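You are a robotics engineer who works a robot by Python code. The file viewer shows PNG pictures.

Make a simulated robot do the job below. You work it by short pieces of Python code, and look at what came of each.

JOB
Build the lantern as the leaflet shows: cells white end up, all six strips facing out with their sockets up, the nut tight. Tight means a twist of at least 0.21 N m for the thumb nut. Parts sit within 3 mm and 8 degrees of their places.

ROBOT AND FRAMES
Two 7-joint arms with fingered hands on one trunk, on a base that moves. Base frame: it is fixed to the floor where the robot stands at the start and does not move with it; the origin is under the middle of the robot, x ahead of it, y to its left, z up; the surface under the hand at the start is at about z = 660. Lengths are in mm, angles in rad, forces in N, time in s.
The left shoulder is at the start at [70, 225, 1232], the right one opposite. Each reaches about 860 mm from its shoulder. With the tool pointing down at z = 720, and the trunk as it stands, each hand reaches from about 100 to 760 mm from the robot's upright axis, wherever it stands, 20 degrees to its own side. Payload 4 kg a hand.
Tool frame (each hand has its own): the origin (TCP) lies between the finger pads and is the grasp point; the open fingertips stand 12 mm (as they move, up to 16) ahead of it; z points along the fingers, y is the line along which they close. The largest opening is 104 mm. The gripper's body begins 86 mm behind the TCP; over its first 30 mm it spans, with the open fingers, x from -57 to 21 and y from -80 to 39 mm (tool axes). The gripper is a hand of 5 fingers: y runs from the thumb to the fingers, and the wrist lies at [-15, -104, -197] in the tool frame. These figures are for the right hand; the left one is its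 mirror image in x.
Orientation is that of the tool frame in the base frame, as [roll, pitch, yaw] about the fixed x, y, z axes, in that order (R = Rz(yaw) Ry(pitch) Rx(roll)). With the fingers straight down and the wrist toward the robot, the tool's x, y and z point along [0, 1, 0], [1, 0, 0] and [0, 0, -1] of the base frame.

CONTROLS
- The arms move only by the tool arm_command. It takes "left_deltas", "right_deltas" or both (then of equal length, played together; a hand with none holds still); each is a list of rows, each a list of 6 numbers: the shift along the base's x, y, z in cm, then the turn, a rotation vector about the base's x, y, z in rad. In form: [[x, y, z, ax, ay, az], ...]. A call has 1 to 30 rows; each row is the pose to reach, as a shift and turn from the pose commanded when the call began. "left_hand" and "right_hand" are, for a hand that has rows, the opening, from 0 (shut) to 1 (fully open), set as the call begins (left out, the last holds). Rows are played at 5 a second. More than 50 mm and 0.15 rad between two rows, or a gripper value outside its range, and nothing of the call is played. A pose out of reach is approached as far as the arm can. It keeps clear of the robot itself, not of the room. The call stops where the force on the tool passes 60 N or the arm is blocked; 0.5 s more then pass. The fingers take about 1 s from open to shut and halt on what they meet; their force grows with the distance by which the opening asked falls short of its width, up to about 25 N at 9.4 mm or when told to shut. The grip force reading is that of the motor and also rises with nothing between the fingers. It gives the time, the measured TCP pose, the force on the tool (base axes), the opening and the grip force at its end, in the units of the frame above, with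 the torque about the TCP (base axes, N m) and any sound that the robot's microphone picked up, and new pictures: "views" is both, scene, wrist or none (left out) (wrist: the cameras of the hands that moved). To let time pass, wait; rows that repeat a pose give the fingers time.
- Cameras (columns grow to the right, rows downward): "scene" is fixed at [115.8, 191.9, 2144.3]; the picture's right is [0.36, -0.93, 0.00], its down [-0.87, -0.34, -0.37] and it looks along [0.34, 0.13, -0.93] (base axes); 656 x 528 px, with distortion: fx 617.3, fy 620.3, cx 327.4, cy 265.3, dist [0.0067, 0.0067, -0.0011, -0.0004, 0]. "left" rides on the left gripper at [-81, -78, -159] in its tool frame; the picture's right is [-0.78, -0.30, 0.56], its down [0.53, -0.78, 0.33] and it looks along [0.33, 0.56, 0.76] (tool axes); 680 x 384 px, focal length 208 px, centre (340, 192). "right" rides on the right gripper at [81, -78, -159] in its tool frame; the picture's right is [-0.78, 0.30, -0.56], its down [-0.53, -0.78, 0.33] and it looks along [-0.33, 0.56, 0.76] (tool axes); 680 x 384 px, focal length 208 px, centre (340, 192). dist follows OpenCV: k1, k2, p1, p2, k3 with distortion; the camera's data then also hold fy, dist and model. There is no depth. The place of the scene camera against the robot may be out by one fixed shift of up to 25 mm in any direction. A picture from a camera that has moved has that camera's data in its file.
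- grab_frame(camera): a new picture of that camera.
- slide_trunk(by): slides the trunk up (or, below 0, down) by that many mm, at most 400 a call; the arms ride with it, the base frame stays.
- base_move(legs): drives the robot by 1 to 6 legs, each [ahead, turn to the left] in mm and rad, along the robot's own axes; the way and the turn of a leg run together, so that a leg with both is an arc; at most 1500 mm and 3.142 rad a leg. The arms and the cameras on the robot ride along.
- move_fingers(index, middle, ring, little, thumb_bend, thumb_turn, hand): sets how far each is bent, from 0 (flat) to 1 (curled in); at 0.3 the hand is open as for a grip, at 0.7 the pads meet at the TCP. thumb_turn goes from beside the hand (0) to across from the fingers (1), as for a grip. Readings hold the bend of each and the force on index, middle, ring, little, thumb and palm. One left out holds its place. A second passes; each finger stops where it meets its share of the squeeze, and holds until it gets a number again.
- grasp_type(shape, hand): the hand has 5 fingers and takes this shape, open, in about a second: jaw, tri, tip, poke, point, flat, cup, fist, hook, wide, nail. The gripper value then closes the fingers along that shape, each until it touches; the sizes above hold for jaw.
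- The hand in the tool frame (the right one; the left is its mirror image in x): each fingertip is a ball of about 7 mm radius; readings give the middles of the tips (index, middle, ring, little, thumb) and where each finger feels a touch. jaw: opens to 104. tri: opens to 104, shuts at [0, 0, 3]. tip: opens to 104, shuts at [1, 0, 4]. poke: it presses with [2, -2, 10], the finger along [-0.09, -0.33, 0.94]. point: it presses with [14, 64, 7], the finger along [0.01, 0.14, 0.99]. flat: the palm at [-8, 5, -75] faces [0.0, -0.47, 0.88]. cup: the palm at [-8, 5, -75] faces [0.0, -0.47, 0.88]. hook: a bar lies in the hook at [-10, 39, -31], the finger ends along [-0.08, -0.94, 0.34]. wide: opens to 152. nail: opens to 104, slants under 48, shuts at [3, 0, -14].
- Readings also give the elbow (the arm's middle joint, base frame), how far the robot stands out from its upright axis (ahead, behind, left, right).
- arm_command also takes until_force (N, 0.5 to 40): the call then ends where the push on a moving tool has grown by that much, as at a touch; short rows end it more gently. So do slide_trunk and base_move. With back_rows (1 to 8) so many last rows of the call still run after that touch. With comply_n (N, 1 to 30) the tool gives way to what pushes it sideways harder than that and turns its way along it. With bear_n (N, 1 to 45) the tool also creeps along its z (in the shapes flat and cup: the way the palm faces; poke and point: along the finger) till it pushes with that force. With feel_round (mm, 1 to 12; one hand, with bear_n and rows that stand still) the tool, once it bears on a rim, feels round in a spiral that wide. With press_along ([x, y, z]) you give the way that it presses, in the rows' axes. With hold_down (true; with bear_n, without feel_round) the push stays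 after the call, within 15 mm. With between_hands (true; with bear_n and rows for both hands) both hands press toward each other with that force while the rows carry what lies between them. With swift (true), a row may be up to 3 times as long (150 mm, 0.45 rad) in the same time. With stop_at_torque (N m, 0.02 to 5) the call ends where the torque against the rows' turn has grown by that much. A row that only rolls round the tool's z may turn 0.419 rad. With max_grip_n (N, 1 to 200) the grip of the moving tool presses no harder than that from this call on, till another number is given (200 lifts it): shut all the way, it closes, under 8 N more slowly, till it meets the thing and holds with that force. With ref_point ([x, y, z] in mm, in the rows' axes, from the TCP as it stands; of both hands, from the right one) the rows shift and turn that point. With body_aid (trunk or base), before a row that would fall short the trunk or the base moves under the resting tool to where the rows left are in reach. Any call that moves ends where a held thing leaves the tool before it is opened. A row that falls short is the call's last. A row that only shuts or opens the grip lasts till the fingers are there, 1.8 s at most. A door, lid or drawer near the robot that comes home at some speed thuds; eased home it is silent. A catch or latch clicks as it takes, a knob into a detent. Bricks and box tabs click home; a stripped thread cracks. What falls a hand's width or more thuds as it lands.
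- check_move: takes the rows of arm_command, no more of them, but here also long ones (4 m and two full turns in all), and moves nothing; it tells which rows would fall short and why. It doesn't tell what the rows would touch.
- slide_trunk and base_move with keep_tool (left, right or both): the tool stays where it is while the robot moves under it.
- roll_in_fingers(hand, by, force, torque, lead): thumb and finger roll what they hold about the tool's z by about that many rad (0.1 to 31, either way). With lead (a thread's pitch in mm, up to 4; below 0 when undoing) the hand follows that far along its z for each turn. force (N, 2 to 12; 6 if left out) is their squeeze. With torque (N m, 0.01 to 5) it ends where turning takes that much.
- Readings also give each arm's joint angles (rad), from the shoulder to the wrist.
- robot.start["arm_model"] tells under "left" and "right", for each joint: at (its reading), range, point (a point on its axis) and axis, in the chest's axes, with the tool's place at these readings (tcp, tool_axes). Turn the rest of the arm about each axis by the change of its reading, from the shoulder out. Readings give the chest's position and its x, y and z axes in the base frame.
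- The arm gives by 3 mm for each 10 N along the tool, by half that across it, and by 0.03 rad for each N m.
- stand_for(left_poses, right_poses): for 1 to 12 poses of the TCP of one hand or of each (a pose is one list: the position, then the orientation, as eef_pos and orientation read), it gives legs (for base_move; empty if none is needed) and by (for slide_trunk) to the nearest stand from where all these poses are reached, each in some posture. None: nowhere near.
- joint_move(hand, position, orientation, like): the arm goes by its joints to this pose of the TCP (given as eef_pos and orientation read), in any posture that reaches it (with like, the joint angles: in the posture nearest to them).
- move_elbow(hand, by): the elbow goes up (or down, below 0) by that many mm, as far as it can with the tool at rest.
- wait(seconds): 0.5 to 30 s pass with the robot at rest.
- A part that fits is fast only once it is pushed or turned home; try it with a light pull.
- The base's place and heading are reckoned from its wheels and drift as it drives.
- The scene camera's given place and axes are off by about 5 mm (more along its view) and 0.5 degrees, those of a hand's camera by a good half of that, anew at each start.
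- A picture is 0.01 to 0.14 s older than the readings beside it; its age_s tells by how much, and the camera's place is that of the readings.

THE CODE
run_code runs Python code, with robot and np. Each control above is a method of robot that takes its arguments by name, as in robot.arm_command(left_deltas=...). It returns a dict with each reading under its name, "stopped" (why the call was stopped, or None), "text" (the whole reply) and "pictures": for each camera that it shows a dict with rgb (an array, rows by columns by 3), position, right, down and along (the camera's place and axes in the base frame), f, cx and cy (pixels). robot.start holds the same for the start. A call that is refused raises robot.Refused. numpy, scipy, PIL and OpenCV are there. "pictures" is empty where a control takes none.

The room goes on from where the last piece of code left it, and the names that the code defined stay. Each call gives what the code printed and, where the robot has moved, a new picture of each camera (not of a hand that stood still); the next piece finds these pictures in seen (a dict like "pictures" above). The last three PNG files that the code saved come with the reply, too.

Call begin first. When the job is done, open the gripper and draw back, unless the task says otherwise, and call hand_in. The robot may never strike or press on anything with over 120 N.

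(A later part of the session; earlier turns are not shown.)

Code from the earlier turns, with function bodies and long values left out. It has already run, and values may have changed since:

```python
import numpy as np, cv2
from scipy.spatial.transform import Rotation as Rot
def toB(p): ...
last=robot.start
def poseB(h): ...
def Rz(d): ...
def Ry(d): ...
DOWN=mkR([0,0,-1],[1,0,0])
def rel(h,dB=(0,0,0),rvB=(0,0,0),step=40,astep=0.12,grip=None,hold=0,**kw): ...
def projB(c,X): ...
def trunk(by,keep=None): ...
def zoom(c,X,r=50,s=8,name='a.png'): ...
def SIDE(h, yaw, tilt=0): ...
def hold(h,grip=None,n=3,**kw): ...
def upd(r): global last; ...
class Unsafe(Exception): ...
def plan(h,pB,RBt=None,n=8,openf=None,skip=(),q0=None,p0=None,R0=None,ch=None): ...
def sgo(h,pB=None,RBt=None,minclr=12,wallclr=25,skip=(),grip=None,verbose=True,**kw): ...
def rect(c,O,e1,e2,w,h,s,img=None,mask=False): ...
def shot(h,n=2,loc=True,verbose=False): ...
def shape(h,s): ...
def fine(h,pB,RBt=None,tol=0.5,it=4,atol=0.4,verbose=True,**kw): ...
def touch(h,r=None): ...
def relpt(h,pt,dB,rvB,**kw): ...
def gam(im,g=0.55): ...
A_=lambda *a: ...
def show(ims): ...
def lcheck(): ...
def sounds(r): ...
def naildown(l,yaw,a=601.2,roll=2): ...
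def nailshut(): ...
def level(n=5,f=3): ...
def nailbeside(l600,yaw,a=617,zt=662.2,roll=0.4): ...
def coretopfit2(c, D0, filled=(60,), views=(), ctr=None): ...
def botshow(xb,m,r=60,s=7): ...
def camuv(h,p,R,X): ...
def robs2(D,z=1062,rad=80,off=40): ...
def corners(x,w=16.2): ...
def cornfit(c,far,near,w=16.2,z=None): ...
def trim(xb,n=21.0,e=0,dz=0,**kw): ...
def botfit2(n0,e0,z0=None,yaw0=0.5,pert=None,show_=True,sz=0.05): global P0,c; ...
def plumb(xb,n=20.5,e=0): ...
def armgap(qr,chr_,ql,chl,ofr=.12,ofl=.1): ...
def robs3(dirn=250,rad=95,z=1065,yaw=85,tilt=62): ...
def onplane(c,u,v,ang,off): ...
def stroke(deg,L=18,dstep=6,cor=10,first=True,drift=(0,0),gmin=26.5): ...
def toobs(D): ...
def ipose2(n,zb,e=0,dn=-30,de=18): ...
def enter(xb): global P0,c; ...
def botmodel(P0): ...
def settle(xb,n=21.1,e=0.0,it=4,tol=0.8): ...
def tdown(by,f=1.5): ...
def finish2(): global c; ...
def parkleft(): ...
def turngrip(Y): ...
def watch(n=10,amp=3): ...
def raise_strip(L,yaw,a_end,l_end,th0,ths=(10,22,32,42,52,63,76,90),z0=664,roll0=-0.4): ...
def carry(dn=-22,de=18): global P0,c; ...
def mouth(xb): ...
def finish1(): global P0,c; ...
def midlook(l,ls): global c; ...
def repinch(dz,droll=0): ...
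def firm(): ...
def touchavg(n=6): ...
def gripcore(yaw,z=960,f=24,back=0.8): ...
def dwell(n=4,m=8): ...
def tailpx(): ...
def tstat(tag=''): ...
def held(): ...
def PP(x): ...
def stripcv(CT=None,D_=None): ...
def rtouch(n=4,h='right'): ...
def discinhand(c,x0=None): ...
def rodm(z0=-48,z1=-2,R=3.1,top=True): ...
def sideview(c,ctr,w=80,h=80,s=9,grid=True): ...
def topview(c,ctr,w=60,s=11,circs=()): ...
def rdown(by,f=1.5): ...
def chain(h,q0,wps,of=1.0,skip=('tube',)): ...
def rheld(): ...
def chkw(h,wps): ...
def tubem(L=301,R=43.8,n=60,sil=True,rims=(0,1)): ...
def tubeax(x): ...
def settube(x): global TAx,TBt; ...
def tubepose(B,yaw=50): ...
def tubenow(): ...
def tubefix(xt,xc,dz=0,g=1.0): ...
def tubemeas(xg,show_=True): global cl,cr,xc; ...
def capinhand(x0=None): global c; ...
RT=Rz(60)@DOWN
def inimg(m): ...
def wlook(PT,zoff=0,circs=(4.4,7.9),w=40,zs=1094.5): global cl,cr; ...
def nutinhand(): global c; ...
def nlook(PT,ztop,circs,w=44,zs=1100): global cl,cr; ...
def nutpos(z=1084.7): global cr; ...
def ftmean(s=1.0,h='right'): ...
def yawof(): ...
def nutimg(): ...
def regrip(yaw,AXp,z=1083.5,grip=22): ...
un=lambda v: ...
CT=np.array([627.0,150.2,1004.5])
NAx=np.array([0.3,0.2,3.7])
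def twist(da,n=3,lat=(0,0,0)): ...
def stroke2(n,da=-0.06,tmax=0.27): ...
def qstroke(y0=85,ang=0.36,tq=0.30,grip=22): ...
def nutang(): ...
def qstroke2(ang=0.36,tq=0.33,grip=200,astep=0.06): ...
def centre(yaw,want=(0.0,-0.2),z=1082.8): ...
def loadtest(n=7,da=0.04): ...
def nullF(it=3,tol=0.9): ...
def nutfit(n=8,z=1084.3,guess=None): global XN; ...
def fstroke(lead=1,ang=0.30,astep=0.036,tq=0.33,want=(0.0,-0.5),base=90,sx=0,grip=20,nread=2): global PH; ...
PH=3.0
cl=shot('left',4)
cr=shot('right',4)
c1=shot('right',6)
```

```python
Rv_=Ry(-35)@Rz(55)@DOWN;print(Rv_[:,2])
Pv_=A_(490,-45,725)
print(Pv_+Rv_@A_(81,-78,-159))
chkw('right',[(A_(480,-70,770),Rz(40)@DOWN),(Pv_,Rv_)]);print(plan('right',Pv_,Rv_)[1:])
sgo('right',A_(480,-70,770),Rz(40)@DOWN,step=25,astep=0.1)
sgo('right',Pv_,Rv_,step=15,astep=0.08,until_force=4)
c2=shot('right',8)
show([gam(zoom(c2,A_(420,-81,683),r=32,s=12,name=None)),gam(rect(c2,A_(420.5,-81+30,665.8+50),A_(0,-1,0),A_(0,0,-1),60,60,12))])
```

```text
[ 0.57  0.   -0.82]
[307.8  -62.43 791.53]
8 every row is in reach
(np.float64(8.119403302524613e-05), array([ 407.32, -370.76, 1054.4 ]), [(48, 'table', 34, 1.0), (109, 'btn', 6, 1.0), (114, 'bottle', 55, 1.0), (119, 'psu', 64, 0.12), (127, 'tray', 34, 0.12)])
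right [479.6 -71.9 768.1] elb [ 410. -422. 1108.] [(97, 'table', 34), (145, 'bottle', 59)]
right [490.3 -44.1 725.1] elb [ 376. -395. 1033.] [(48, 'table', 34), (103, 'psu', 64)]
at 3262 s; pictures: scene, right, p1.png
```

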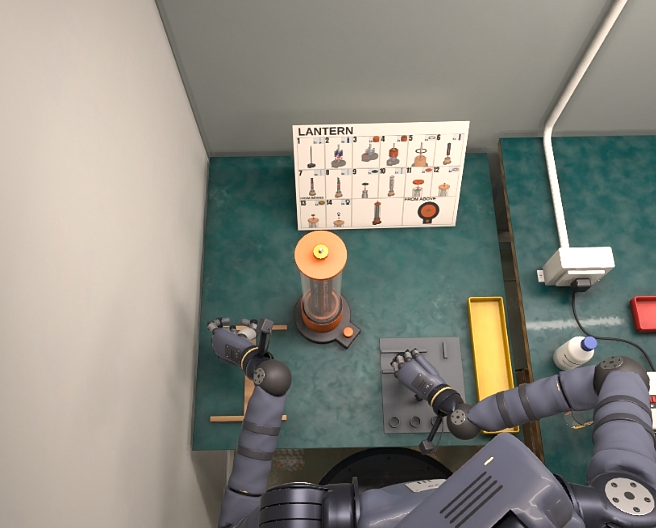

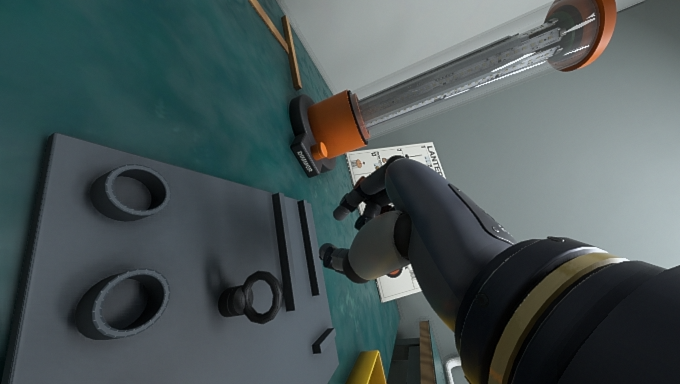

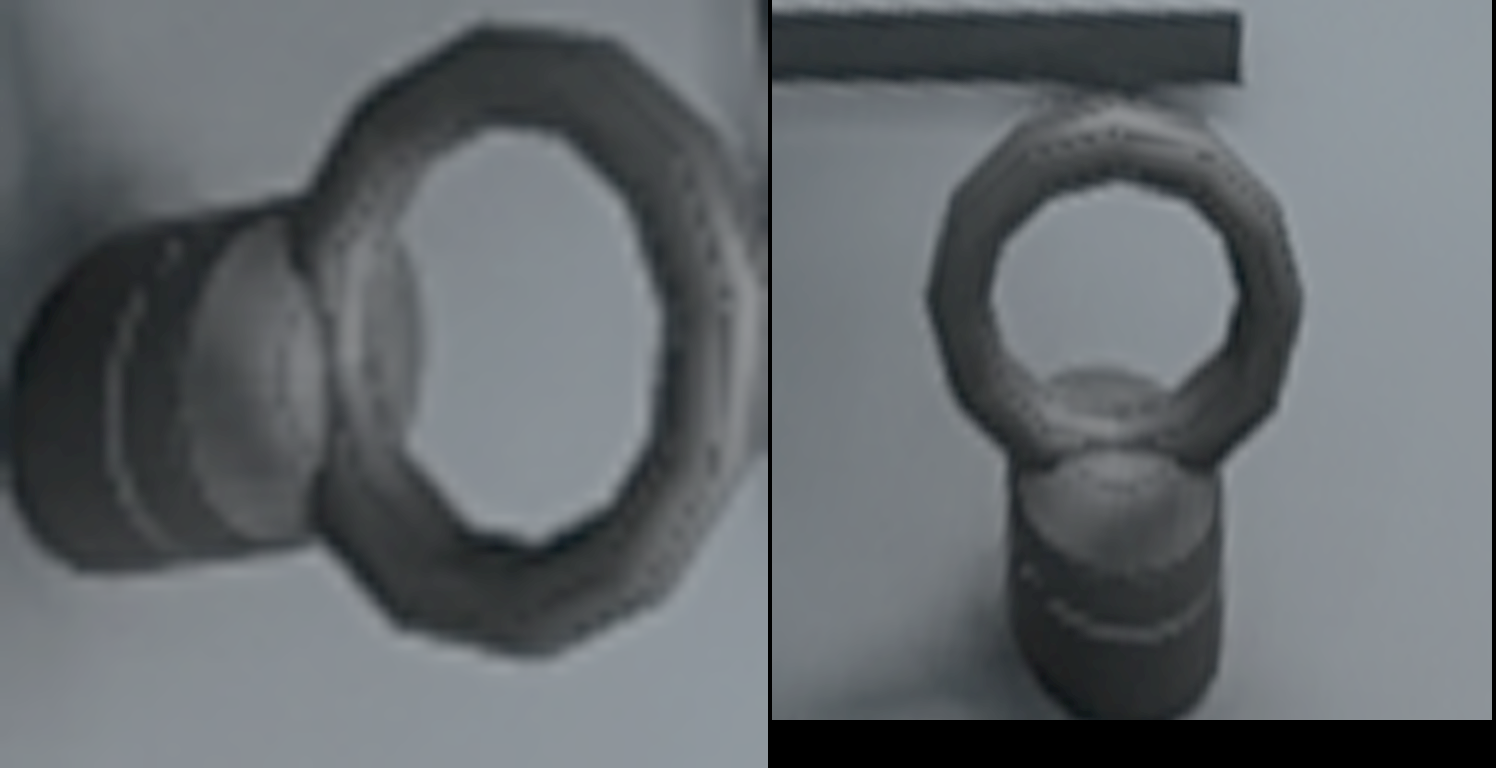

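```python
from scipy.optimize import least_squares
def rays(c,uv):
    d=np.array(c['along'])+((uv[:,0]-c['cx'])/c['f'])[:,None]*np.array(c['right'])+((uv[:,1]-c['cy'])/c['f'])[:,None]*np.array(c['down'])
    d=toB(d);return toB(c['position']),d/np.linalg.norm(d,axis=1)[:,None]
def eye_sd(o,d,P0,Rm,hc=26.8,Rr=13,rw=2.7,Rb=8.8,hb=13):
    # signed distance of rays from the eye nut (base centre P0, columns of Rm: ring direction, normal, axis)
    o=Rm.T@(o-P0);d=d@Rm
    t=np.radians(np.arange(0,360,5));tt=np.radians((np.arange(0,360,5)%30)-15);rr=Rr*np.cos(np.radians(15))/np.cos(tt)
    Q=np.c_[rr*np.cos(t),0*t,hc+rr*np.sin(t)]-o
    s=d@Q.T;ring=np.sqrt(np.maximum((Q**2).sum(1)[None]-s*s,0)).min(1)-rw
    s0=-(d@(o-[0,0,hb/2]));ss=s0[:,None]+np.linspace(-13,13,53)[None];X=o+ss[...,None]*d[:,None]
    q1=np.hypot(X[...,0],X[...,1])-Rb;q2=np.abs(X[...,2]-hb/2)-hb/2
    base=(np.hypot(np.maximum(q1,0),np.maximum(q2,0))+np.minimum(np.maximum(q1,q2),0)).min(1)
    return np.minimum(ring,base)
def eye_ov(c,P0,Rm,r=36,s=10,**kw):
    u,v=projB(c,P0+Rm[:,2]*20);x0=int(round(u))-r;y0=int(round(v))-r
    im=gam(zoom(c,(u,v),r,s,None)).copy();k=3
    xs,ys=np.meshgrid((np.arange(2*r*k)+.5)/k+x0,(np.arange(2*r*k)+.5)/k+y0)
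    o,d=rays(c,np.c_[xs.ravel(),ys.ravel()]);sd=eye_sd(o,d,P0,Rm,**kw).reshape(xs.shape).astype(np.float32)
    m=(cv2.resize(sd,im.shape[1::-1],interpolation=cv2.INTER_LINEAR)<0).astype(np.uint8)
    cs,_=cv2.findContours(m,cv2.RETR_LIST,cv2.CHAIN_APPROX_NONE)
    for cc in cs:
        for p in cc[::5,0]:cv2.circle(im,(int(p[0]),int(p[1])),1,(255,0,0),-1)
    return im
def eye_edges(c,P0,Rm,**kw):
    # edge points near the model's outline
    u,v=projB(c,P0+Rm[:,2]*20);r=42;x0=int(round(u))-r;y0=int(round(v))-r;k=2
    xs,ys=np.meshgrid((np.arange(2*r*k)+.5)/k+x0,(np.arange(2*r*k)+.5)/k+y0)
    o,d=rays(c,np.c_[xs.ravel(),ys.ravel()]);sd=eye_sd(o,d,P0,Rm,**kw).reshape(xs.shape).astype(np.float32)
    gy,gx=np.gradient(sd);cs,_=cv2.findContours((sd<0).astype(np.uint8),cv2.RETR_LIST,cv2.CHAIN_APPROX_NONE)
    g=c['rgb'].astype(np.float32).mean(2);E=[]
    for cc in cs:
        for p in cc[::2,0]:
            n=np.array([gx[p[1],p[0]],gy[p[1],p[0]]]);nn=np.linalg.norm(n)
            if nn<1e-3:continue
            n/=nn;q=np.array([xs[p[1],p[0]],ys[p[1],p[0]]]);t=np.arange(-2.5,2.51,0.1);S=q+t[:,None]*n-0.5
            val=cv2.remap(g,S[None,:,0].astype(np.float32),S[None,:,1].astype(np.float32),cv2.INTER_CUBIC)[0]
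            dv=np.gradient(cv2.GaussianBlur(val[None],(0,0),3)[0]);j=dv.argmax()
            if dv[j]>0.8 and 2<j<len(t)-3:E.append(q+t[j]*n)
    return np.array(E)
x=np.array([419.3,-79.6,90,26.8,13,2.7,8.8,13.])
def ek(x):return dict(hc=x[3],Rr=x[4],rw=x[5],Rb=x[6],hb=x[7])
for it in range(4):
    Es=[rays(c_,eye_edges(c_,A_(x[0],x[1],665.8),Rz(x[2]),**ek(x))) for c_ in(c1,c2)]
    o_=least_squares(lambda x:np.r_[np.concatenate([eye_sd(o,d,A_(x[0],x[1],665.8),Rz(x[2]),**ek(x)) for o,d in Es]),0.5*(x[7]-13)],x,loss='soft_l1',f_scale=0.3,diff_step=None,x_scale=[1,1,5,1,1,1,1,1]);x=o_.x;print(x.round(2),round(o_.cost,1),[len(e[1]) for e in Es])
xe=x.copy();EK=ek(xe)
show([eye_ov(c_,A_(x[0],x[1],665.8),Rz(x[2]),**EK) for c_ in(c1,c2)])
```

```text
[420.03 -79.39  89.87  25.71  13.01   2.7    8.91  11.89] 2.2 [70, 236]
[420.05 -79.39  89.6   25.56  13.01   2.66   8.92  11.88] 7.8 [70, 246]
[420.04 -79.38  89.61  25.55  13.     2.65   8.91  11.93] 9.4 [70, 251]
[420.03 -79.38  89.58  25.55  13.     2.65   8.9   11.99] 9.8 [70, 253]
at 3262 s; pictures: p2.png
```

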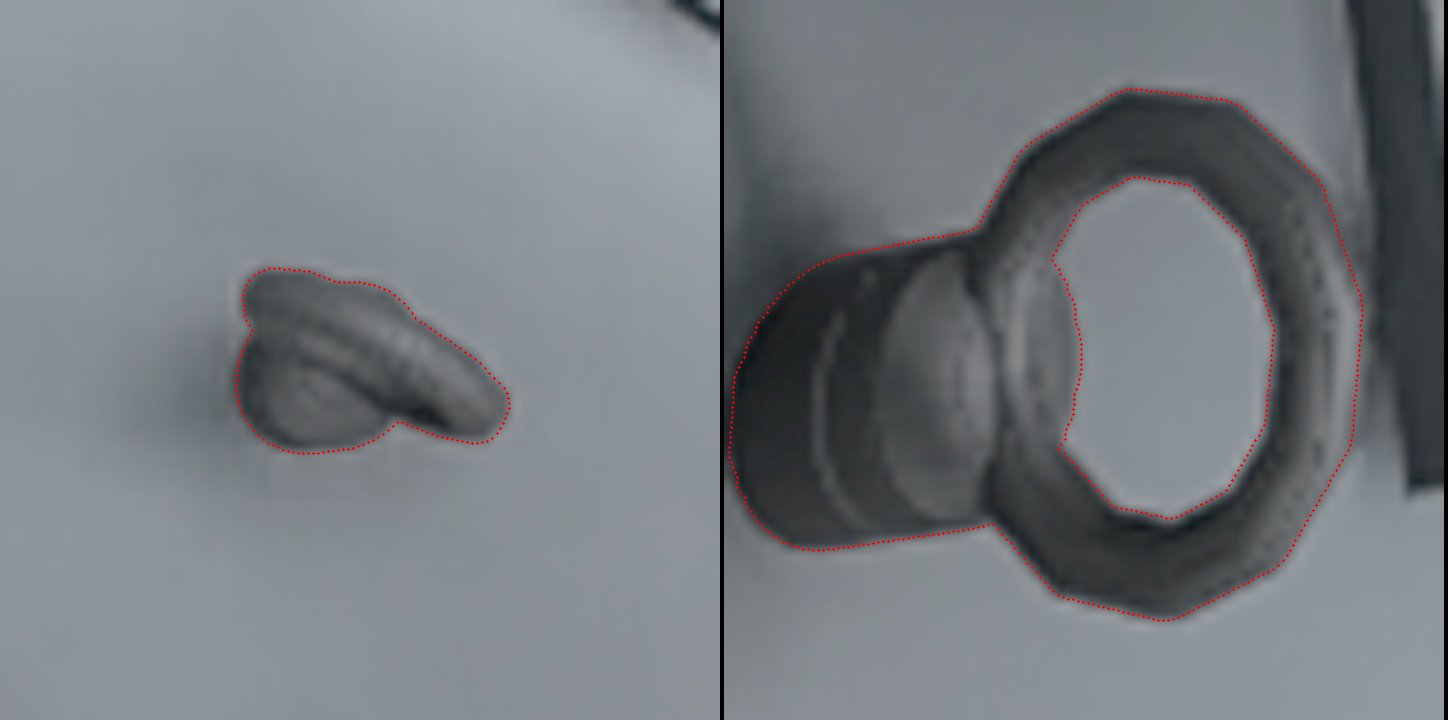

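```python
RE=Rz(-0.4)@DOWN
sgo('right',A_(470,-70,765),Rz(35)@DOWN,step=20,astep=0.1)
sgo('right',A_(422,-80,750),RE,step=15,astep=0.1,until_force=4)
hold('right',0.19,n=3)
T=np.mean([upd(robot.wait(seconds=0.5))['right_fingertips'] for k in range(1)],0);print(T[[0,4]])
EPt=np.array([0.3,-0.5,3.4]);G=A_(420.03,-79.38,703.7)-RE@EPt
c=fine('right',G+[0,0,20],RE,tol=0.6,it=3,until_force=3)
def eyefit(c,P0,Rm,w=(3,3,3,3,3,8),it=4):
    x=np.zeros(6);w=np.array(w,float)
    f=lambda x:(P0+x[:3],Rot.from_rotvec(np.radians(x[3:])).as_matrix()@Rm)
    cs=c if isinstance(c,list) else [c]
    for k in range(it):
        Es=[eye_edges(c_,*f(x),**EK) for c_ in cs];Es=[rays(c_,e) for c_,e in zip(cs,Es) if len(e)>5]
        o_=least_squares(lambda x:np.r_[np.concatenate([eye_sd(o,d,*f(x),**EK) for o,d in Es]),0.5*x/w],x,loss='cauchy',f_scale=0.3);x=o_.x
    print('eyefit',x.round(2),round(o_.cost,1),[len(e[1]) for e in Es]);return f(x)
c=shot('right',6);Pe,Re=eyefit(c,A_(420.03,-79.38,665.8),Rz(89.6),w=(3,3,.05,.05,.05,1));p,R=c['tool']
print('top wire in tool',(R.T@(Pe+Re[:,2]*38.55-p)).round(1),last['right_fingertips'])
show([eye_ov(c,Pe,Re,**EK)])
```

```text
right [468.5 -69.8 766.6] elb [ 398. -424. 1092.] [(95, 'table', 34), (137, 'bottle', 57)]
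right [422.  -80.8 748. ] elb [ 366. -394. 1014.] [(77, 'table', 6), (90, 'psu', 64)]
[[  0.3  17.    4.6]
 [  0.1 -18.6   3.5]]
 fine [ -1.3    2.07 -21.3 ] [ 0.02 -0.3   0.15] 26
 fine [ 0.53  0.48 -1.2 ] [0.07 0.18 0.18] 20
 fine [-0.6   0.15  0.65] [ 0.07 -0.28 -0.4 ] 21
 fine [-0.48  0.39  0.16] [0.07 0.22 0.17] 21
eyefit [0.39 0.12 0.   0.   0.   0.05] 0.7 [84]
top wire in tool [ 0.8 -0.6 22.6] [[0.3, 17.0, 4.6], [-9.0, -4.8, -48.0], [-25.6, -6.6, -56.2], [-35.6, -9.7, -61.8], [0.1, -18.6, 3.5]]
at 3271 s; pictures: scene, right, p3.png
```

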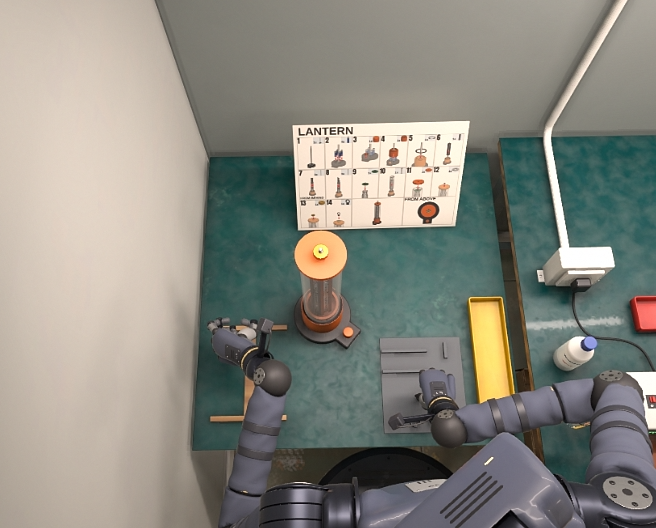

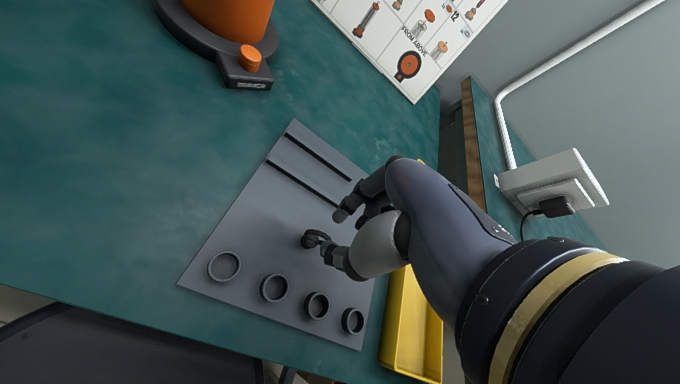

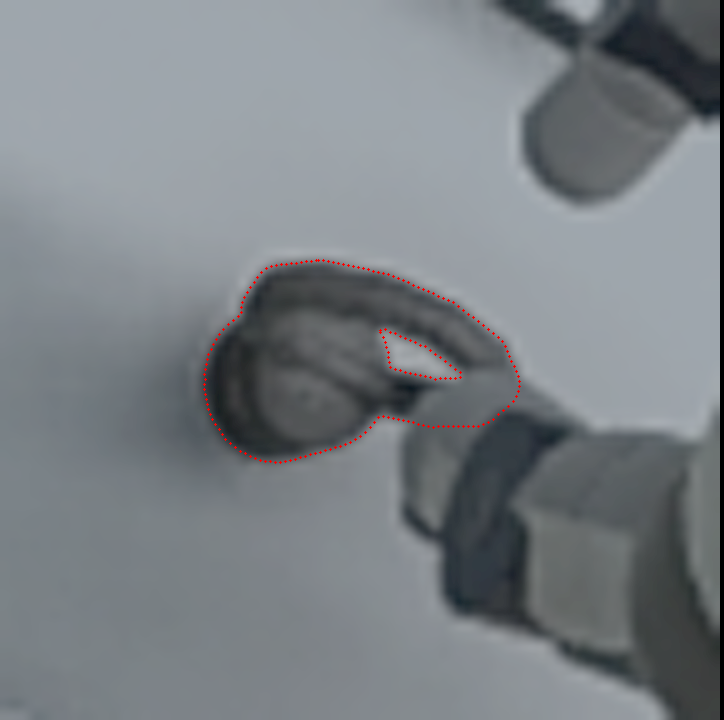

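```python
r=rdown(19.5,2.5)
c=shot('right',4);p,R=c['tool'];w_=R.T@(A_(420.2,-79.3,704.35)-p);print(w_.round(1),poseB('right')[0].round(1))
if abs(w_[2]-2.9)>0.8:
    r=rdown(w_[2]-2.9,2.5);c=shot('right',4);p,R=c['tool'];print((R.T@(A_(420.2,-79.3,704.35)-p)).round(1))
r=hold('right',0.10,n=4,max_grip_n=5);touch('right')
r=hold('right',0.03,n=6,max_grip_n=5);touch('right');rtouch(4)
c=shot('right',5);show([eye_ov(c,Pe,Re,**EK)])
```

```text
None [-0.1  0.8 -0.4] [420.9 -77.8 707.6]
[-0.2 -0.9  3.6] [420.9 -77.8 707.6]
[] gap 7.9 ff [0.0, 0.0, 0.0, 0.1, 0.0, 0.0] tips [0.9, 12.9, 4.3] [-0.3, -12.8, 3.2]
['right_touch: [[0.8, 2.3, 2.9], -, -, -, [0.5, -3.0, 2.9]]'] gap 6.2 ff [3.3, 0.1, 0.0, 0.0, 3.3, 0.1] tips [0.8, 8.2, 2.5] [0.1, -9.2, 3.4]
[[1.1, 2.7, 3.0], [1.0, -3.0, 2.8]] 5.8 5.4 [3.4, 0.0, 0.1, 0.0, 3.4, 0.0]
at 3278 s; pictures: scene, right, p4.png
```

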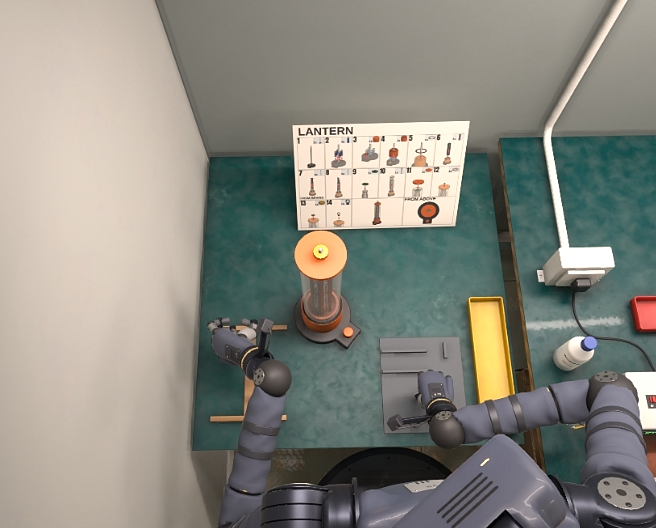

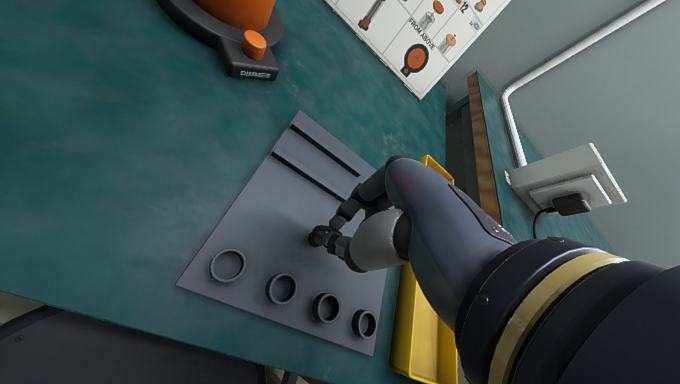

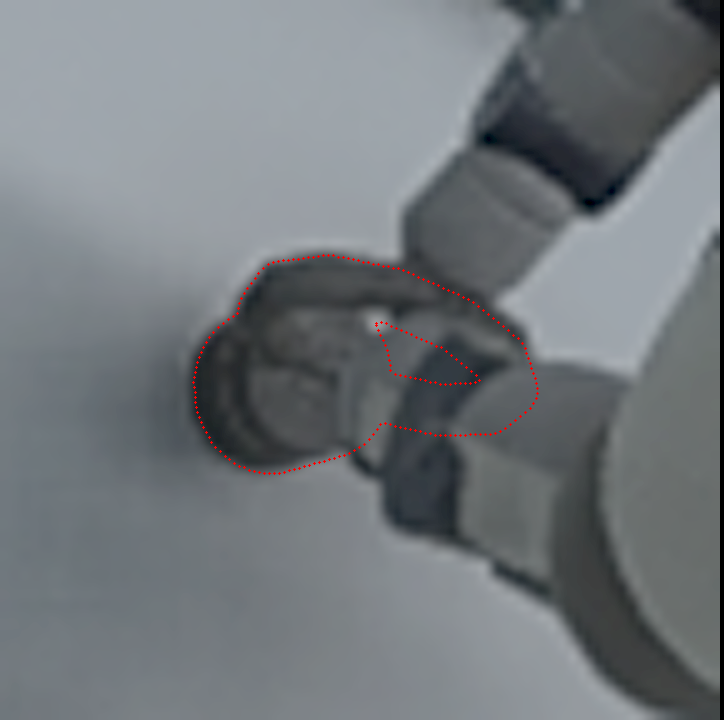

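```python
r=rdown(-6,4);rtouch(6)
def eyehand(show_=True):
    global c,EB,ER
    c=shot('right',5,loc=False);p,R=c['tool'];Pe,Re=eyefit(c,p+R@EB,R@ER,w=(1,1,.3,3,3,2))
    EB=R.T@(Pe-p);ER=R.T@Re;print('base in tool',EB.round(1),'axis',ER[:,2].round(3),'top',(EB+ER[:,2]*38.55).round(1))
    if show_:show([eye_ov(c,Pe,Re,**EK)])
EB=A_(0.3,-0.4,3.2+38.55);ER=RE.T@Rz(89.6)
eyehand(False)
for k in range(2):
    for by in(12,-12):r=upd(robot.slide_trunk(by=float(by),keep_tool='left',until_force=10))
    rtouch(6)
eyehand()
```

```text
None [ 0.2 -1.2  0. ] [421.1 -78.7 713.2]
[[1.2, 3.4, 2.9], [1.0, -3.0, 3.1]] 5.8 5.1 [3.3, 0.1, 0.0, 0.0, 3.4, 0.1]
eyefit [-0.72  0.51 -0.06  0.39  2.52  5.09] 3.5 [88]
base in tool [ 0.8 -1.1 41.8] axis [-0.01  0.04 -1.  ] top [0.6 0.6 3.3]
[[1.0, 3.4, 3.2], [0.9, -2.8, 2.0]] 7.5 5.2 [3.5, 0.1, 0.1, 0.1, 3.5, 0.0]
[[0.9, 1.8, 2.9], [1.0, -2.8, 3.3]] 6.0 5.2 [3.6, 0.1, 0.1, 0.0, 3.5, 0.0]
eyefit [-0.1   0.18 -0.07  0.19 -0.31 -0.14] 3.6 [89]
base in tool [ 1.  -1.2 41.9] axis [-0.01  0.04 -1.  ] top [0.7 0.3 3.4]
at 3293 s; pictures: scene, right, p5.png
```

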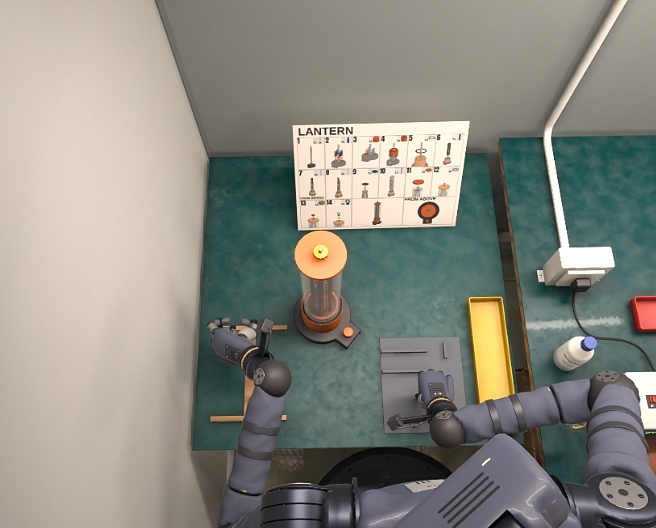

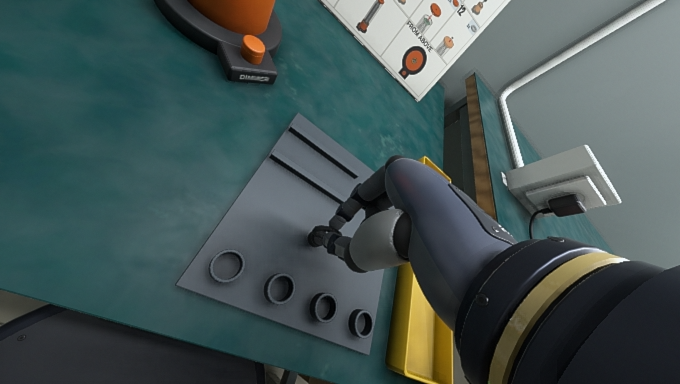

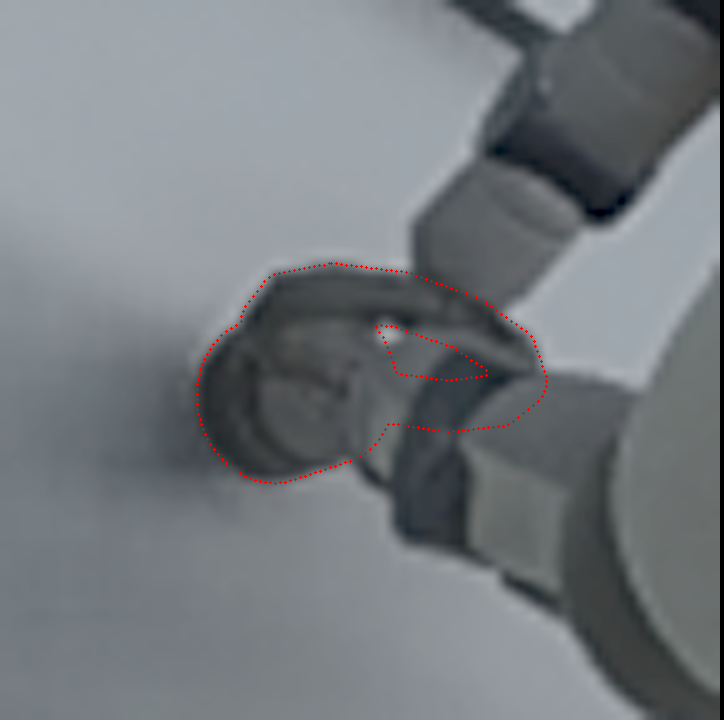

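```python
def eheld():
    if last['right_finger forces'][4]<1.5:raise Unsafe('lost')
r=rel('right',[0,0,60],step=10);eheld()
sgo('right',A_(520,-70,900),Rz(55)@DOWN,step=14,astep=0.05);rtouch(2);eheld()
trunk(1385-last['chest position'][2],'left');rtouch(2);print(lcheck());eheld()
sgo('right',A_(575,-20,1165),Rz(75)@DOWN,step=14,astep=0.05,skip=('rod',));eheld()
sgo('left',A_(645,315,1015),SIDE('left',-25,5),step=30,astep=0.1,wallclr=20);print(lcheck())
sgo('left',A_(712,248,1017),SIDE('left',-55,0),step=25,astep=0.1,wallclr=20);print(lcheck())
LVP4=(A_(730,190,1017),SIDE('left',-67,0))
sgo('left',*LVP4,step=15,astep=0.08,wallclr=20,minclr=18,until_force=4);print(lcheck());rtouch(2)
eyehand()
```

```text
right [520.  -68.9 899.8] elb [ 419. -454. 1187.] [(155, 'core', 2), (169, 'capl', 35)]
[[1.0, 3.0, 2.9], [0.9, -3.3, 2.3]] 6.7 4.9 [3.9, 0.0, 0.0, 0.0, 3.9, 0.1]
trunk None 1386.7
[[0.7, 3.1, 3.2], [1.0, -3.2, 2.2]] 6.7 5.2 [3.9, 0.0, 0.0, 0.0, 3.9, 0.0]
[ 117.3   283.28 1071.4 ]
right [ 575.7  -19.8 1164.7] elb [ 445. -406. 1415.] [(142, 'capl', 6), (152, 'core', 6)]
left [ 647.2  317.1 1016.7] elb [ 120.  243. 1064.] [(67, 'wall', 41), (96, 'core', 34)]
[ 120.47  243.46 1063.7 ]
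left [ 710.6  246.6 1015.2] elb [ 216.  313. 1086.] [(55, 'core', 34), (62, 'capl', 34)]
[ 215.77  312.78 1086.  ]
left [ 729.8  188.  1017.5] elb [ 259.  307. 1098.] [(28, 'core', 30), (36, 'capl', 30)]
[ 259.17  307.33 1098.4 ]
[[1.0, 3.0, 3.4], [1.0, -3.2, 2.8]] 5.1 5.0 [1.6, 0.1, 0.1, 0.0, 1.8, 0.1]
eyefit [-0.42 -3.41 -0.05 -5.26  1.13 -2.47] 3.2 [97]
base in tool [ 0.5 -4.6 41.9] axis [-0.01  0.13 -0.99] top [0.2 0.5 3.7]
at 3315 s; pictures: scene, right, left, p6.png
```

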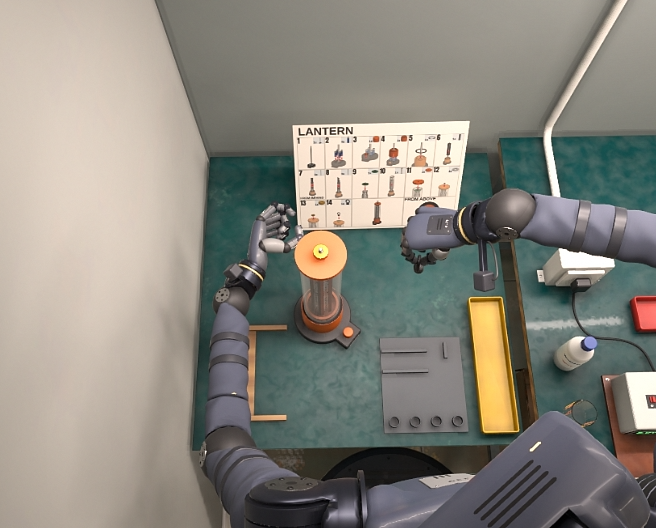

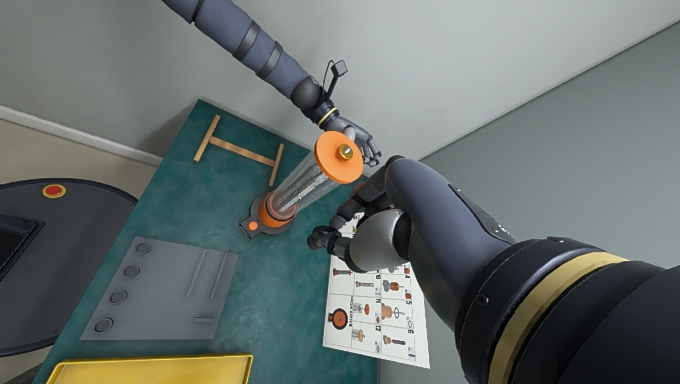

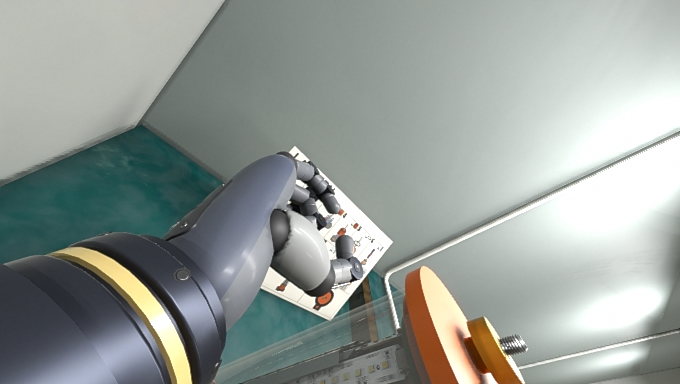

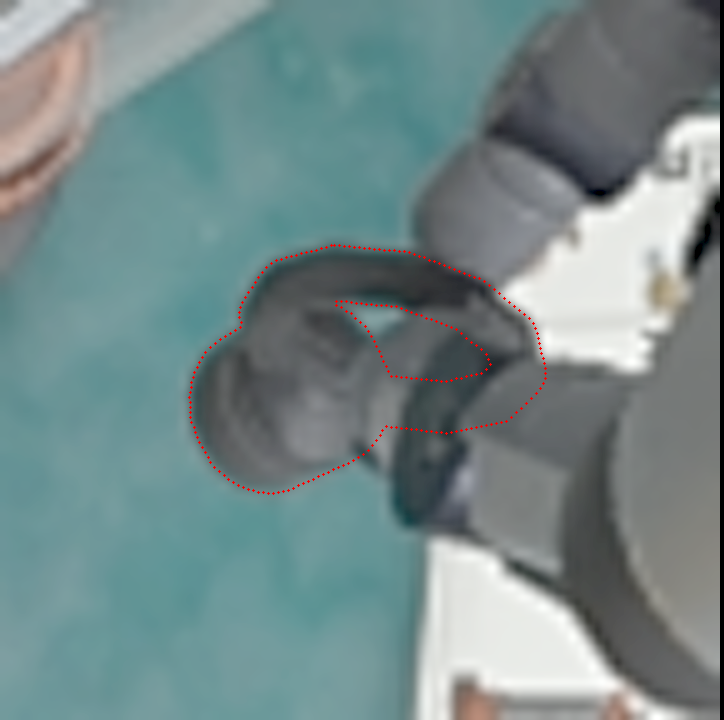

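```python
r=hold('right',0.03,n=4,max_grip_n=8);rtouch(3);print(last['right_fingertips'])
eyehand(False);rtouch(4);eyehand()
```

```text
[[0.8, 3.0, 3.7], [0.6, -3.0, 4.3]] 0.6 0.5 [0.8, 0.1, 0.0, 0.0, 0.9, 0.1]
[[0.6, 9.3, 5.3], [-8.0, -3.8, -49.0], [-24.3, -6.7, -56.0], [-37.4, -8.1, -62.2], [0.5, -9.6, 4.1]]
eyefit [ 0.53  3.69 -0.    6.5  -1.58 -0.6 ] 2.9 [78]
base in tool [ 0.9 -0.9 41.9] axis [-0.01  0.01 -1.  ] top [ 0.5 -0.3  3.4]
[[0.8, 3.1, 4.3], [0.0, -3.0, 4.2]] 2.4 0.8 [0.7, 0.1, 0.1, 0.0, 0.7, 0.1]
eyefit [-0.65 -3.86 -0.04 -6.01  1.13 -1.14] 3.3 [99]
base in tool [ 0.6 -4.8 42. ] axis [-0.    0.12 -0.99] top [ 0.4 -0.1  3.7]
at 3319 s; pictures: scene, p0.png
```

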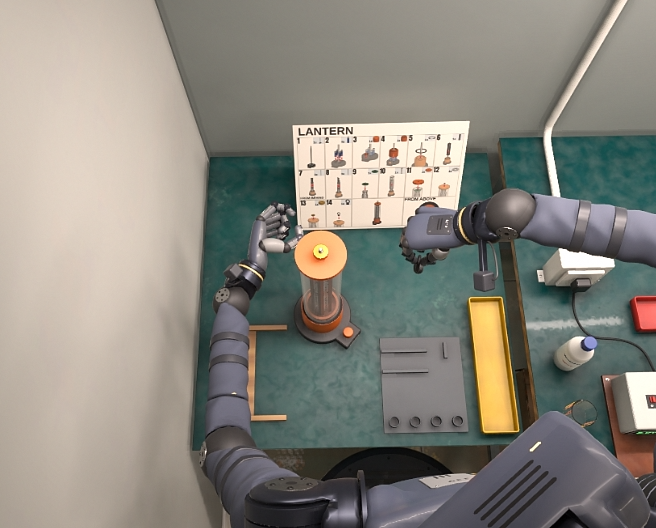

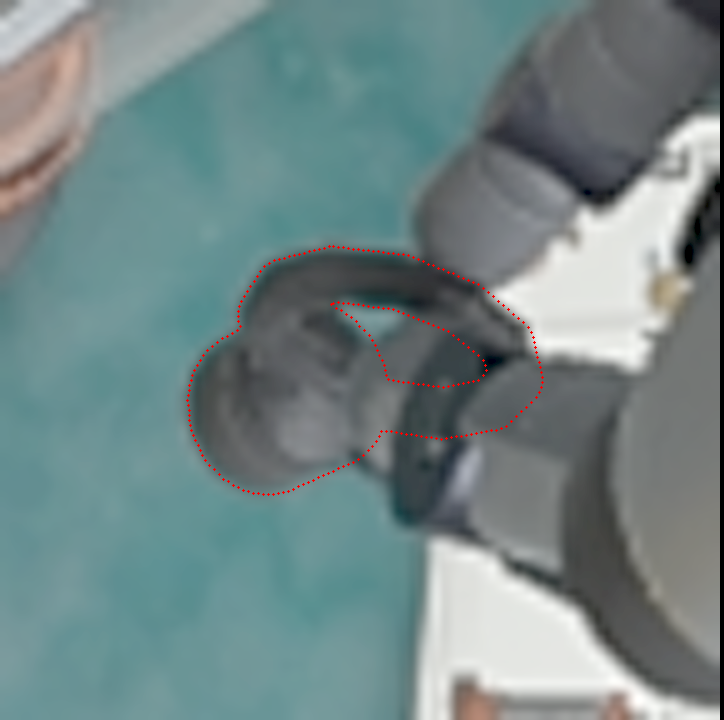

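```python
r=hold('right',0.0,n=5,max_grip_n=6);sounds(r);touch('right');rtouch(3);print(last['right_fingertips'])
eyehand(False);rtouch(3);eyehand()
```

```text
['right_touch: [[0.8, 2.5, 2.3], -, -, -, [0.8, -4.6, 2.4]]'] gap 3.6 ff [5.8, 0.0, 0.0, 0.1, 5.8, 0.1] tips [2.1, 7.5, 4.2] [0.0, -9.9, 3.0]
[[1.2, 2.0, 3.1], [0.8, -3.0, 2.8]] 3.6 6.2 [5.7, 0.0, 0.0, 0.0, 5.8, 0.1]
[[2.1, 7.5, 4.2], [-7.7, -2.1, -59.0], [-25.4, -4.7, -65.1], [-37.1, -5.0, -70.0], [0.0, -9.9, 3.0]]
eyefit [-0.18  1.93  0.    3.17  1.15  2.53] 3.4 [89]
base in tool [ 1.3 -3.  42. ] axis [-0.03  0.07 -1.  ] top [-0.  -0.1  3.5]
[[0.9, 2.7, 3.7], [1.0, -2.9, 3.2]] 1.5 5.9 [5.4, 0.0, 0.0, 0.0, 5.3, 0.1]
eyefit [-0.67 -3.33 -0.03 -5.77  0.07 -1.23] 3.5 [100]
base in tool [ 1.1 -6.4 42. ] axis [-0.01  0.17 -0.98] top [0.6 0.2 4. ]
at 3324 s; pictures: scene, p1.png
```

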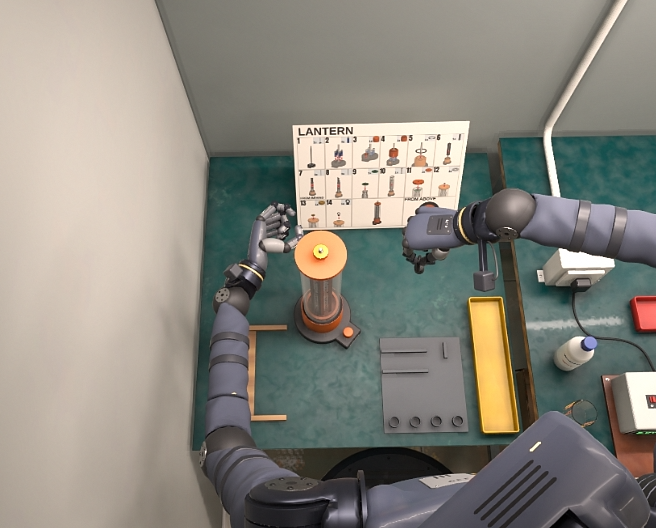

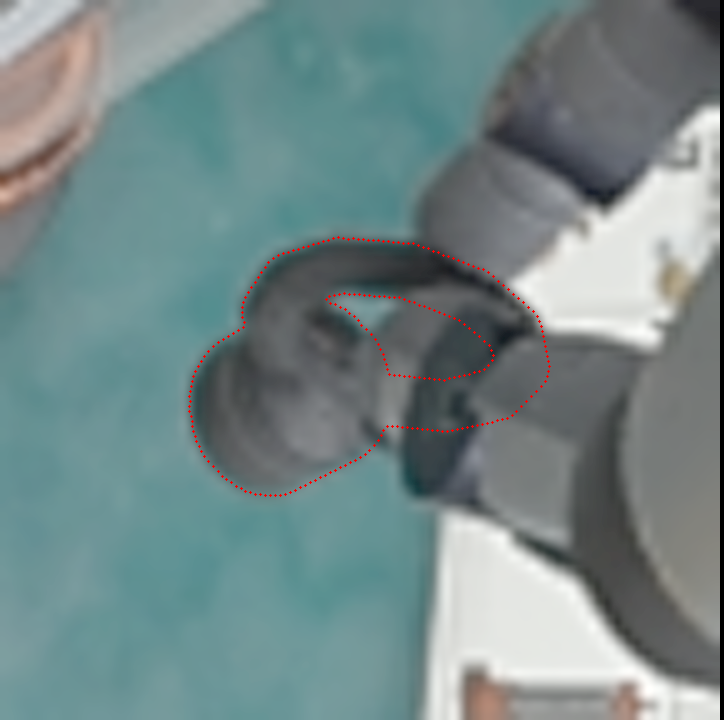

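```python
r=hold('right',0.0,n=4,max_grip_n=9);sounds(r);rtouch(2);eyehand(False)
R90=Rz(88)@DOWN
tg=A_(628.5,150.7,1106)-R90@EB;print(tg)
sgo('right',A_(620,80,tg[2]+8),R90,step=14,astep=0.05,skip=('rod',));eheld()
sgo('right',tg,R90,step=10,skip=('rod',),minclr=5,until_force=3);rtouch(2)
print(armgap(last['right_joint angles'],None,last['left_joint angles'],None,ofr=.1,ofl=.2))
eyehand(False)
cl=shot('left',3);show([sideview(cl,A_(628.5,150.7,1110),w=60,h=60,s=12),eye_ov(c,c['tool'][0]+c['tool'][1]@EB,c['tool'][1]@ER,**EK)])
```

```text
[[0.5, 3.0, 4.2], [1.1, -3.0, 3.8]] 1.0 9.0 [8.4, 0.0, 0.1, 0.2, 8.5, 0.1]
eyefit [-0.09  0.47 -0.04  0.63 -0.25  0.37] 3.4 [99]
base in tool [ 1.3 -6.  42. ] axis [-0.01  0.16 -0.99] top [0.9 0.2 4. ]
[ 629.97  156.61 1148.03]
right [ 618.9   79.7 1156.1] elb [ 478. -293. 1386.] [(78, 'capl', 6), (88, 'core', 6)]
right [ 628.8  155.6 1148.9] elb [ 476. -212. 1370.] [(69, 'capl', 34), (77, 'core', 34)]
[[1.0, 3.2, 4.6], [0.8, -2.8, 4.0]] 1.0 8.9 [8.4, 0.0, 0.0, 0.0, 8.3, 0.1]
(117, (np.int64(2), np.int64(51)))
eyefit [ 0.09 -0.08 -0.02 -0.08  0.67 -0.09] 4.9 [96]
base in tool [ 1.2 -6.  42. ] axis [-0.02  0.16 -0.99] top [0.3 0.2 4. ]
e dir [-0.98 -0.22  0.  ] cam [ 593.3  306.7 1097. ] 7
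at 3332 s; pictures: scene, right, p2.png
```

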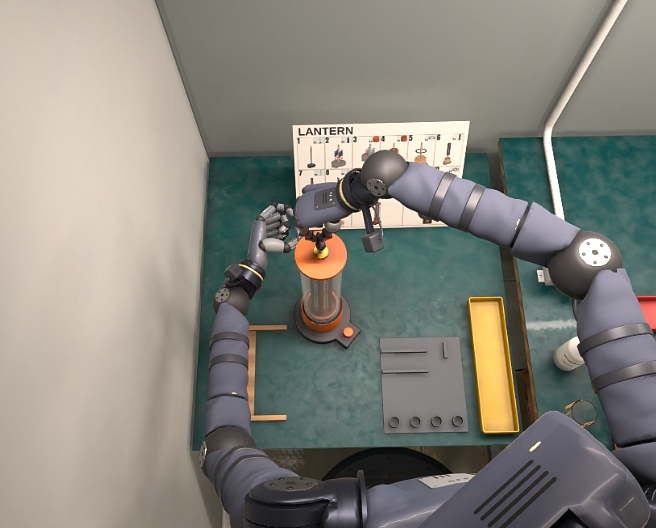

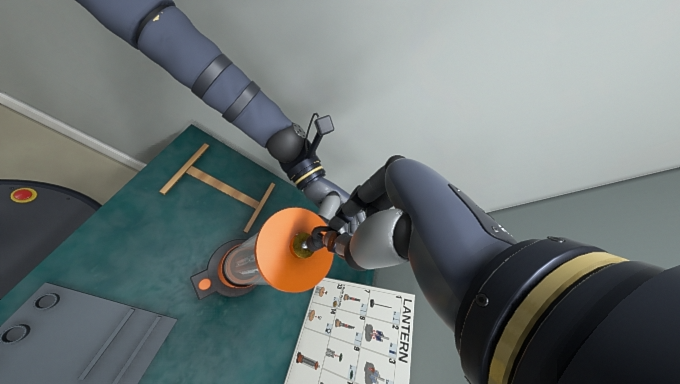

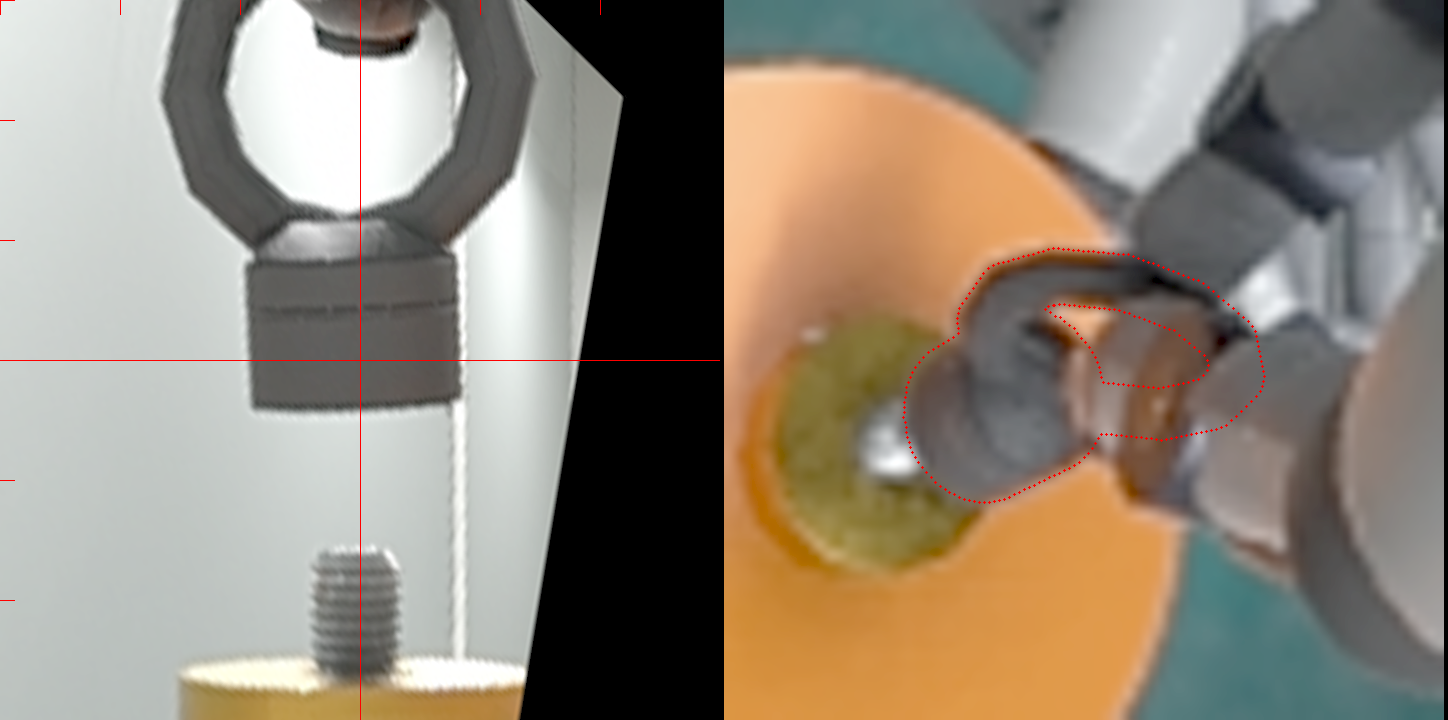

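```python
p,R=poseB('right');ax=R@ER[:,2];rv=np.cross(ax,[0,0,1]);print(ax.round(3),np.degrees(rv).round(1))
r=relpt('right',p+R@EB,[0,0,-4],rv,astep=0.03,step=3,hold=2,until_force=3);rtouch(2)
def eyelook(zs=1105):
    global cl,cr,EB,ER
    cl=shot('left',3);cr=shot('right',5);p,R=cr['tool']
    Pe,Re=eyefit(cr,p+R@EB,R@ER,w=(1,1,.3,3,3,2));EB=R.T@(Pe-p);ER=R.T@Re
    Pl,Rl=eyefit(cl,Pe,Re,w=(3,1,3,3,3,3))
    print('right cam',Pe.round(1),Re[:,2].round(3),'left cam',Pl.round(1),Rl[:,2].round(3))
    show([sideview(cl,A_(628.5,150.7,zs),w=56,h=56,s=13),topview(cr,A_(Pe[0],Pe[1],1084.0),w=56,s=13,circs=(8.9,14.5))])
    return Pe,Re
Pe,Re=eyelook()
show([eye_ov(cr,Pe,Re,**EK)])
```

```text
[0.03 0.16 0.99] [ 9.1 -1.5  0. ]
[[1.2, 3.0, 4.6], [1.0, -3.0, 4.2]] 1.0 9.3 [8.3, 0.1, 0.0, 0.1, 8.4, 0.0]
eyefit [ 0.3   0.16 -0.01  0.36 -0.54 -0.3 ] 3.9 [94]
eyefit [ 0.24  0.85 -0.31  1.04 -0.39 -0.5 ] 2.2 [319]
right cam [ 629.4  150.3 1102.8] [-0.01 -0.01  1.  ] left cam [ 629.7  151.2 1102.5] [-0.02 -0.02  1.  ]
e dir [-0.98 -0.22  0.  ] cam [ 593.2  306.6 1097. ] 7
at 3335 s; pictures: scene, right, p3.png, p4.png
```

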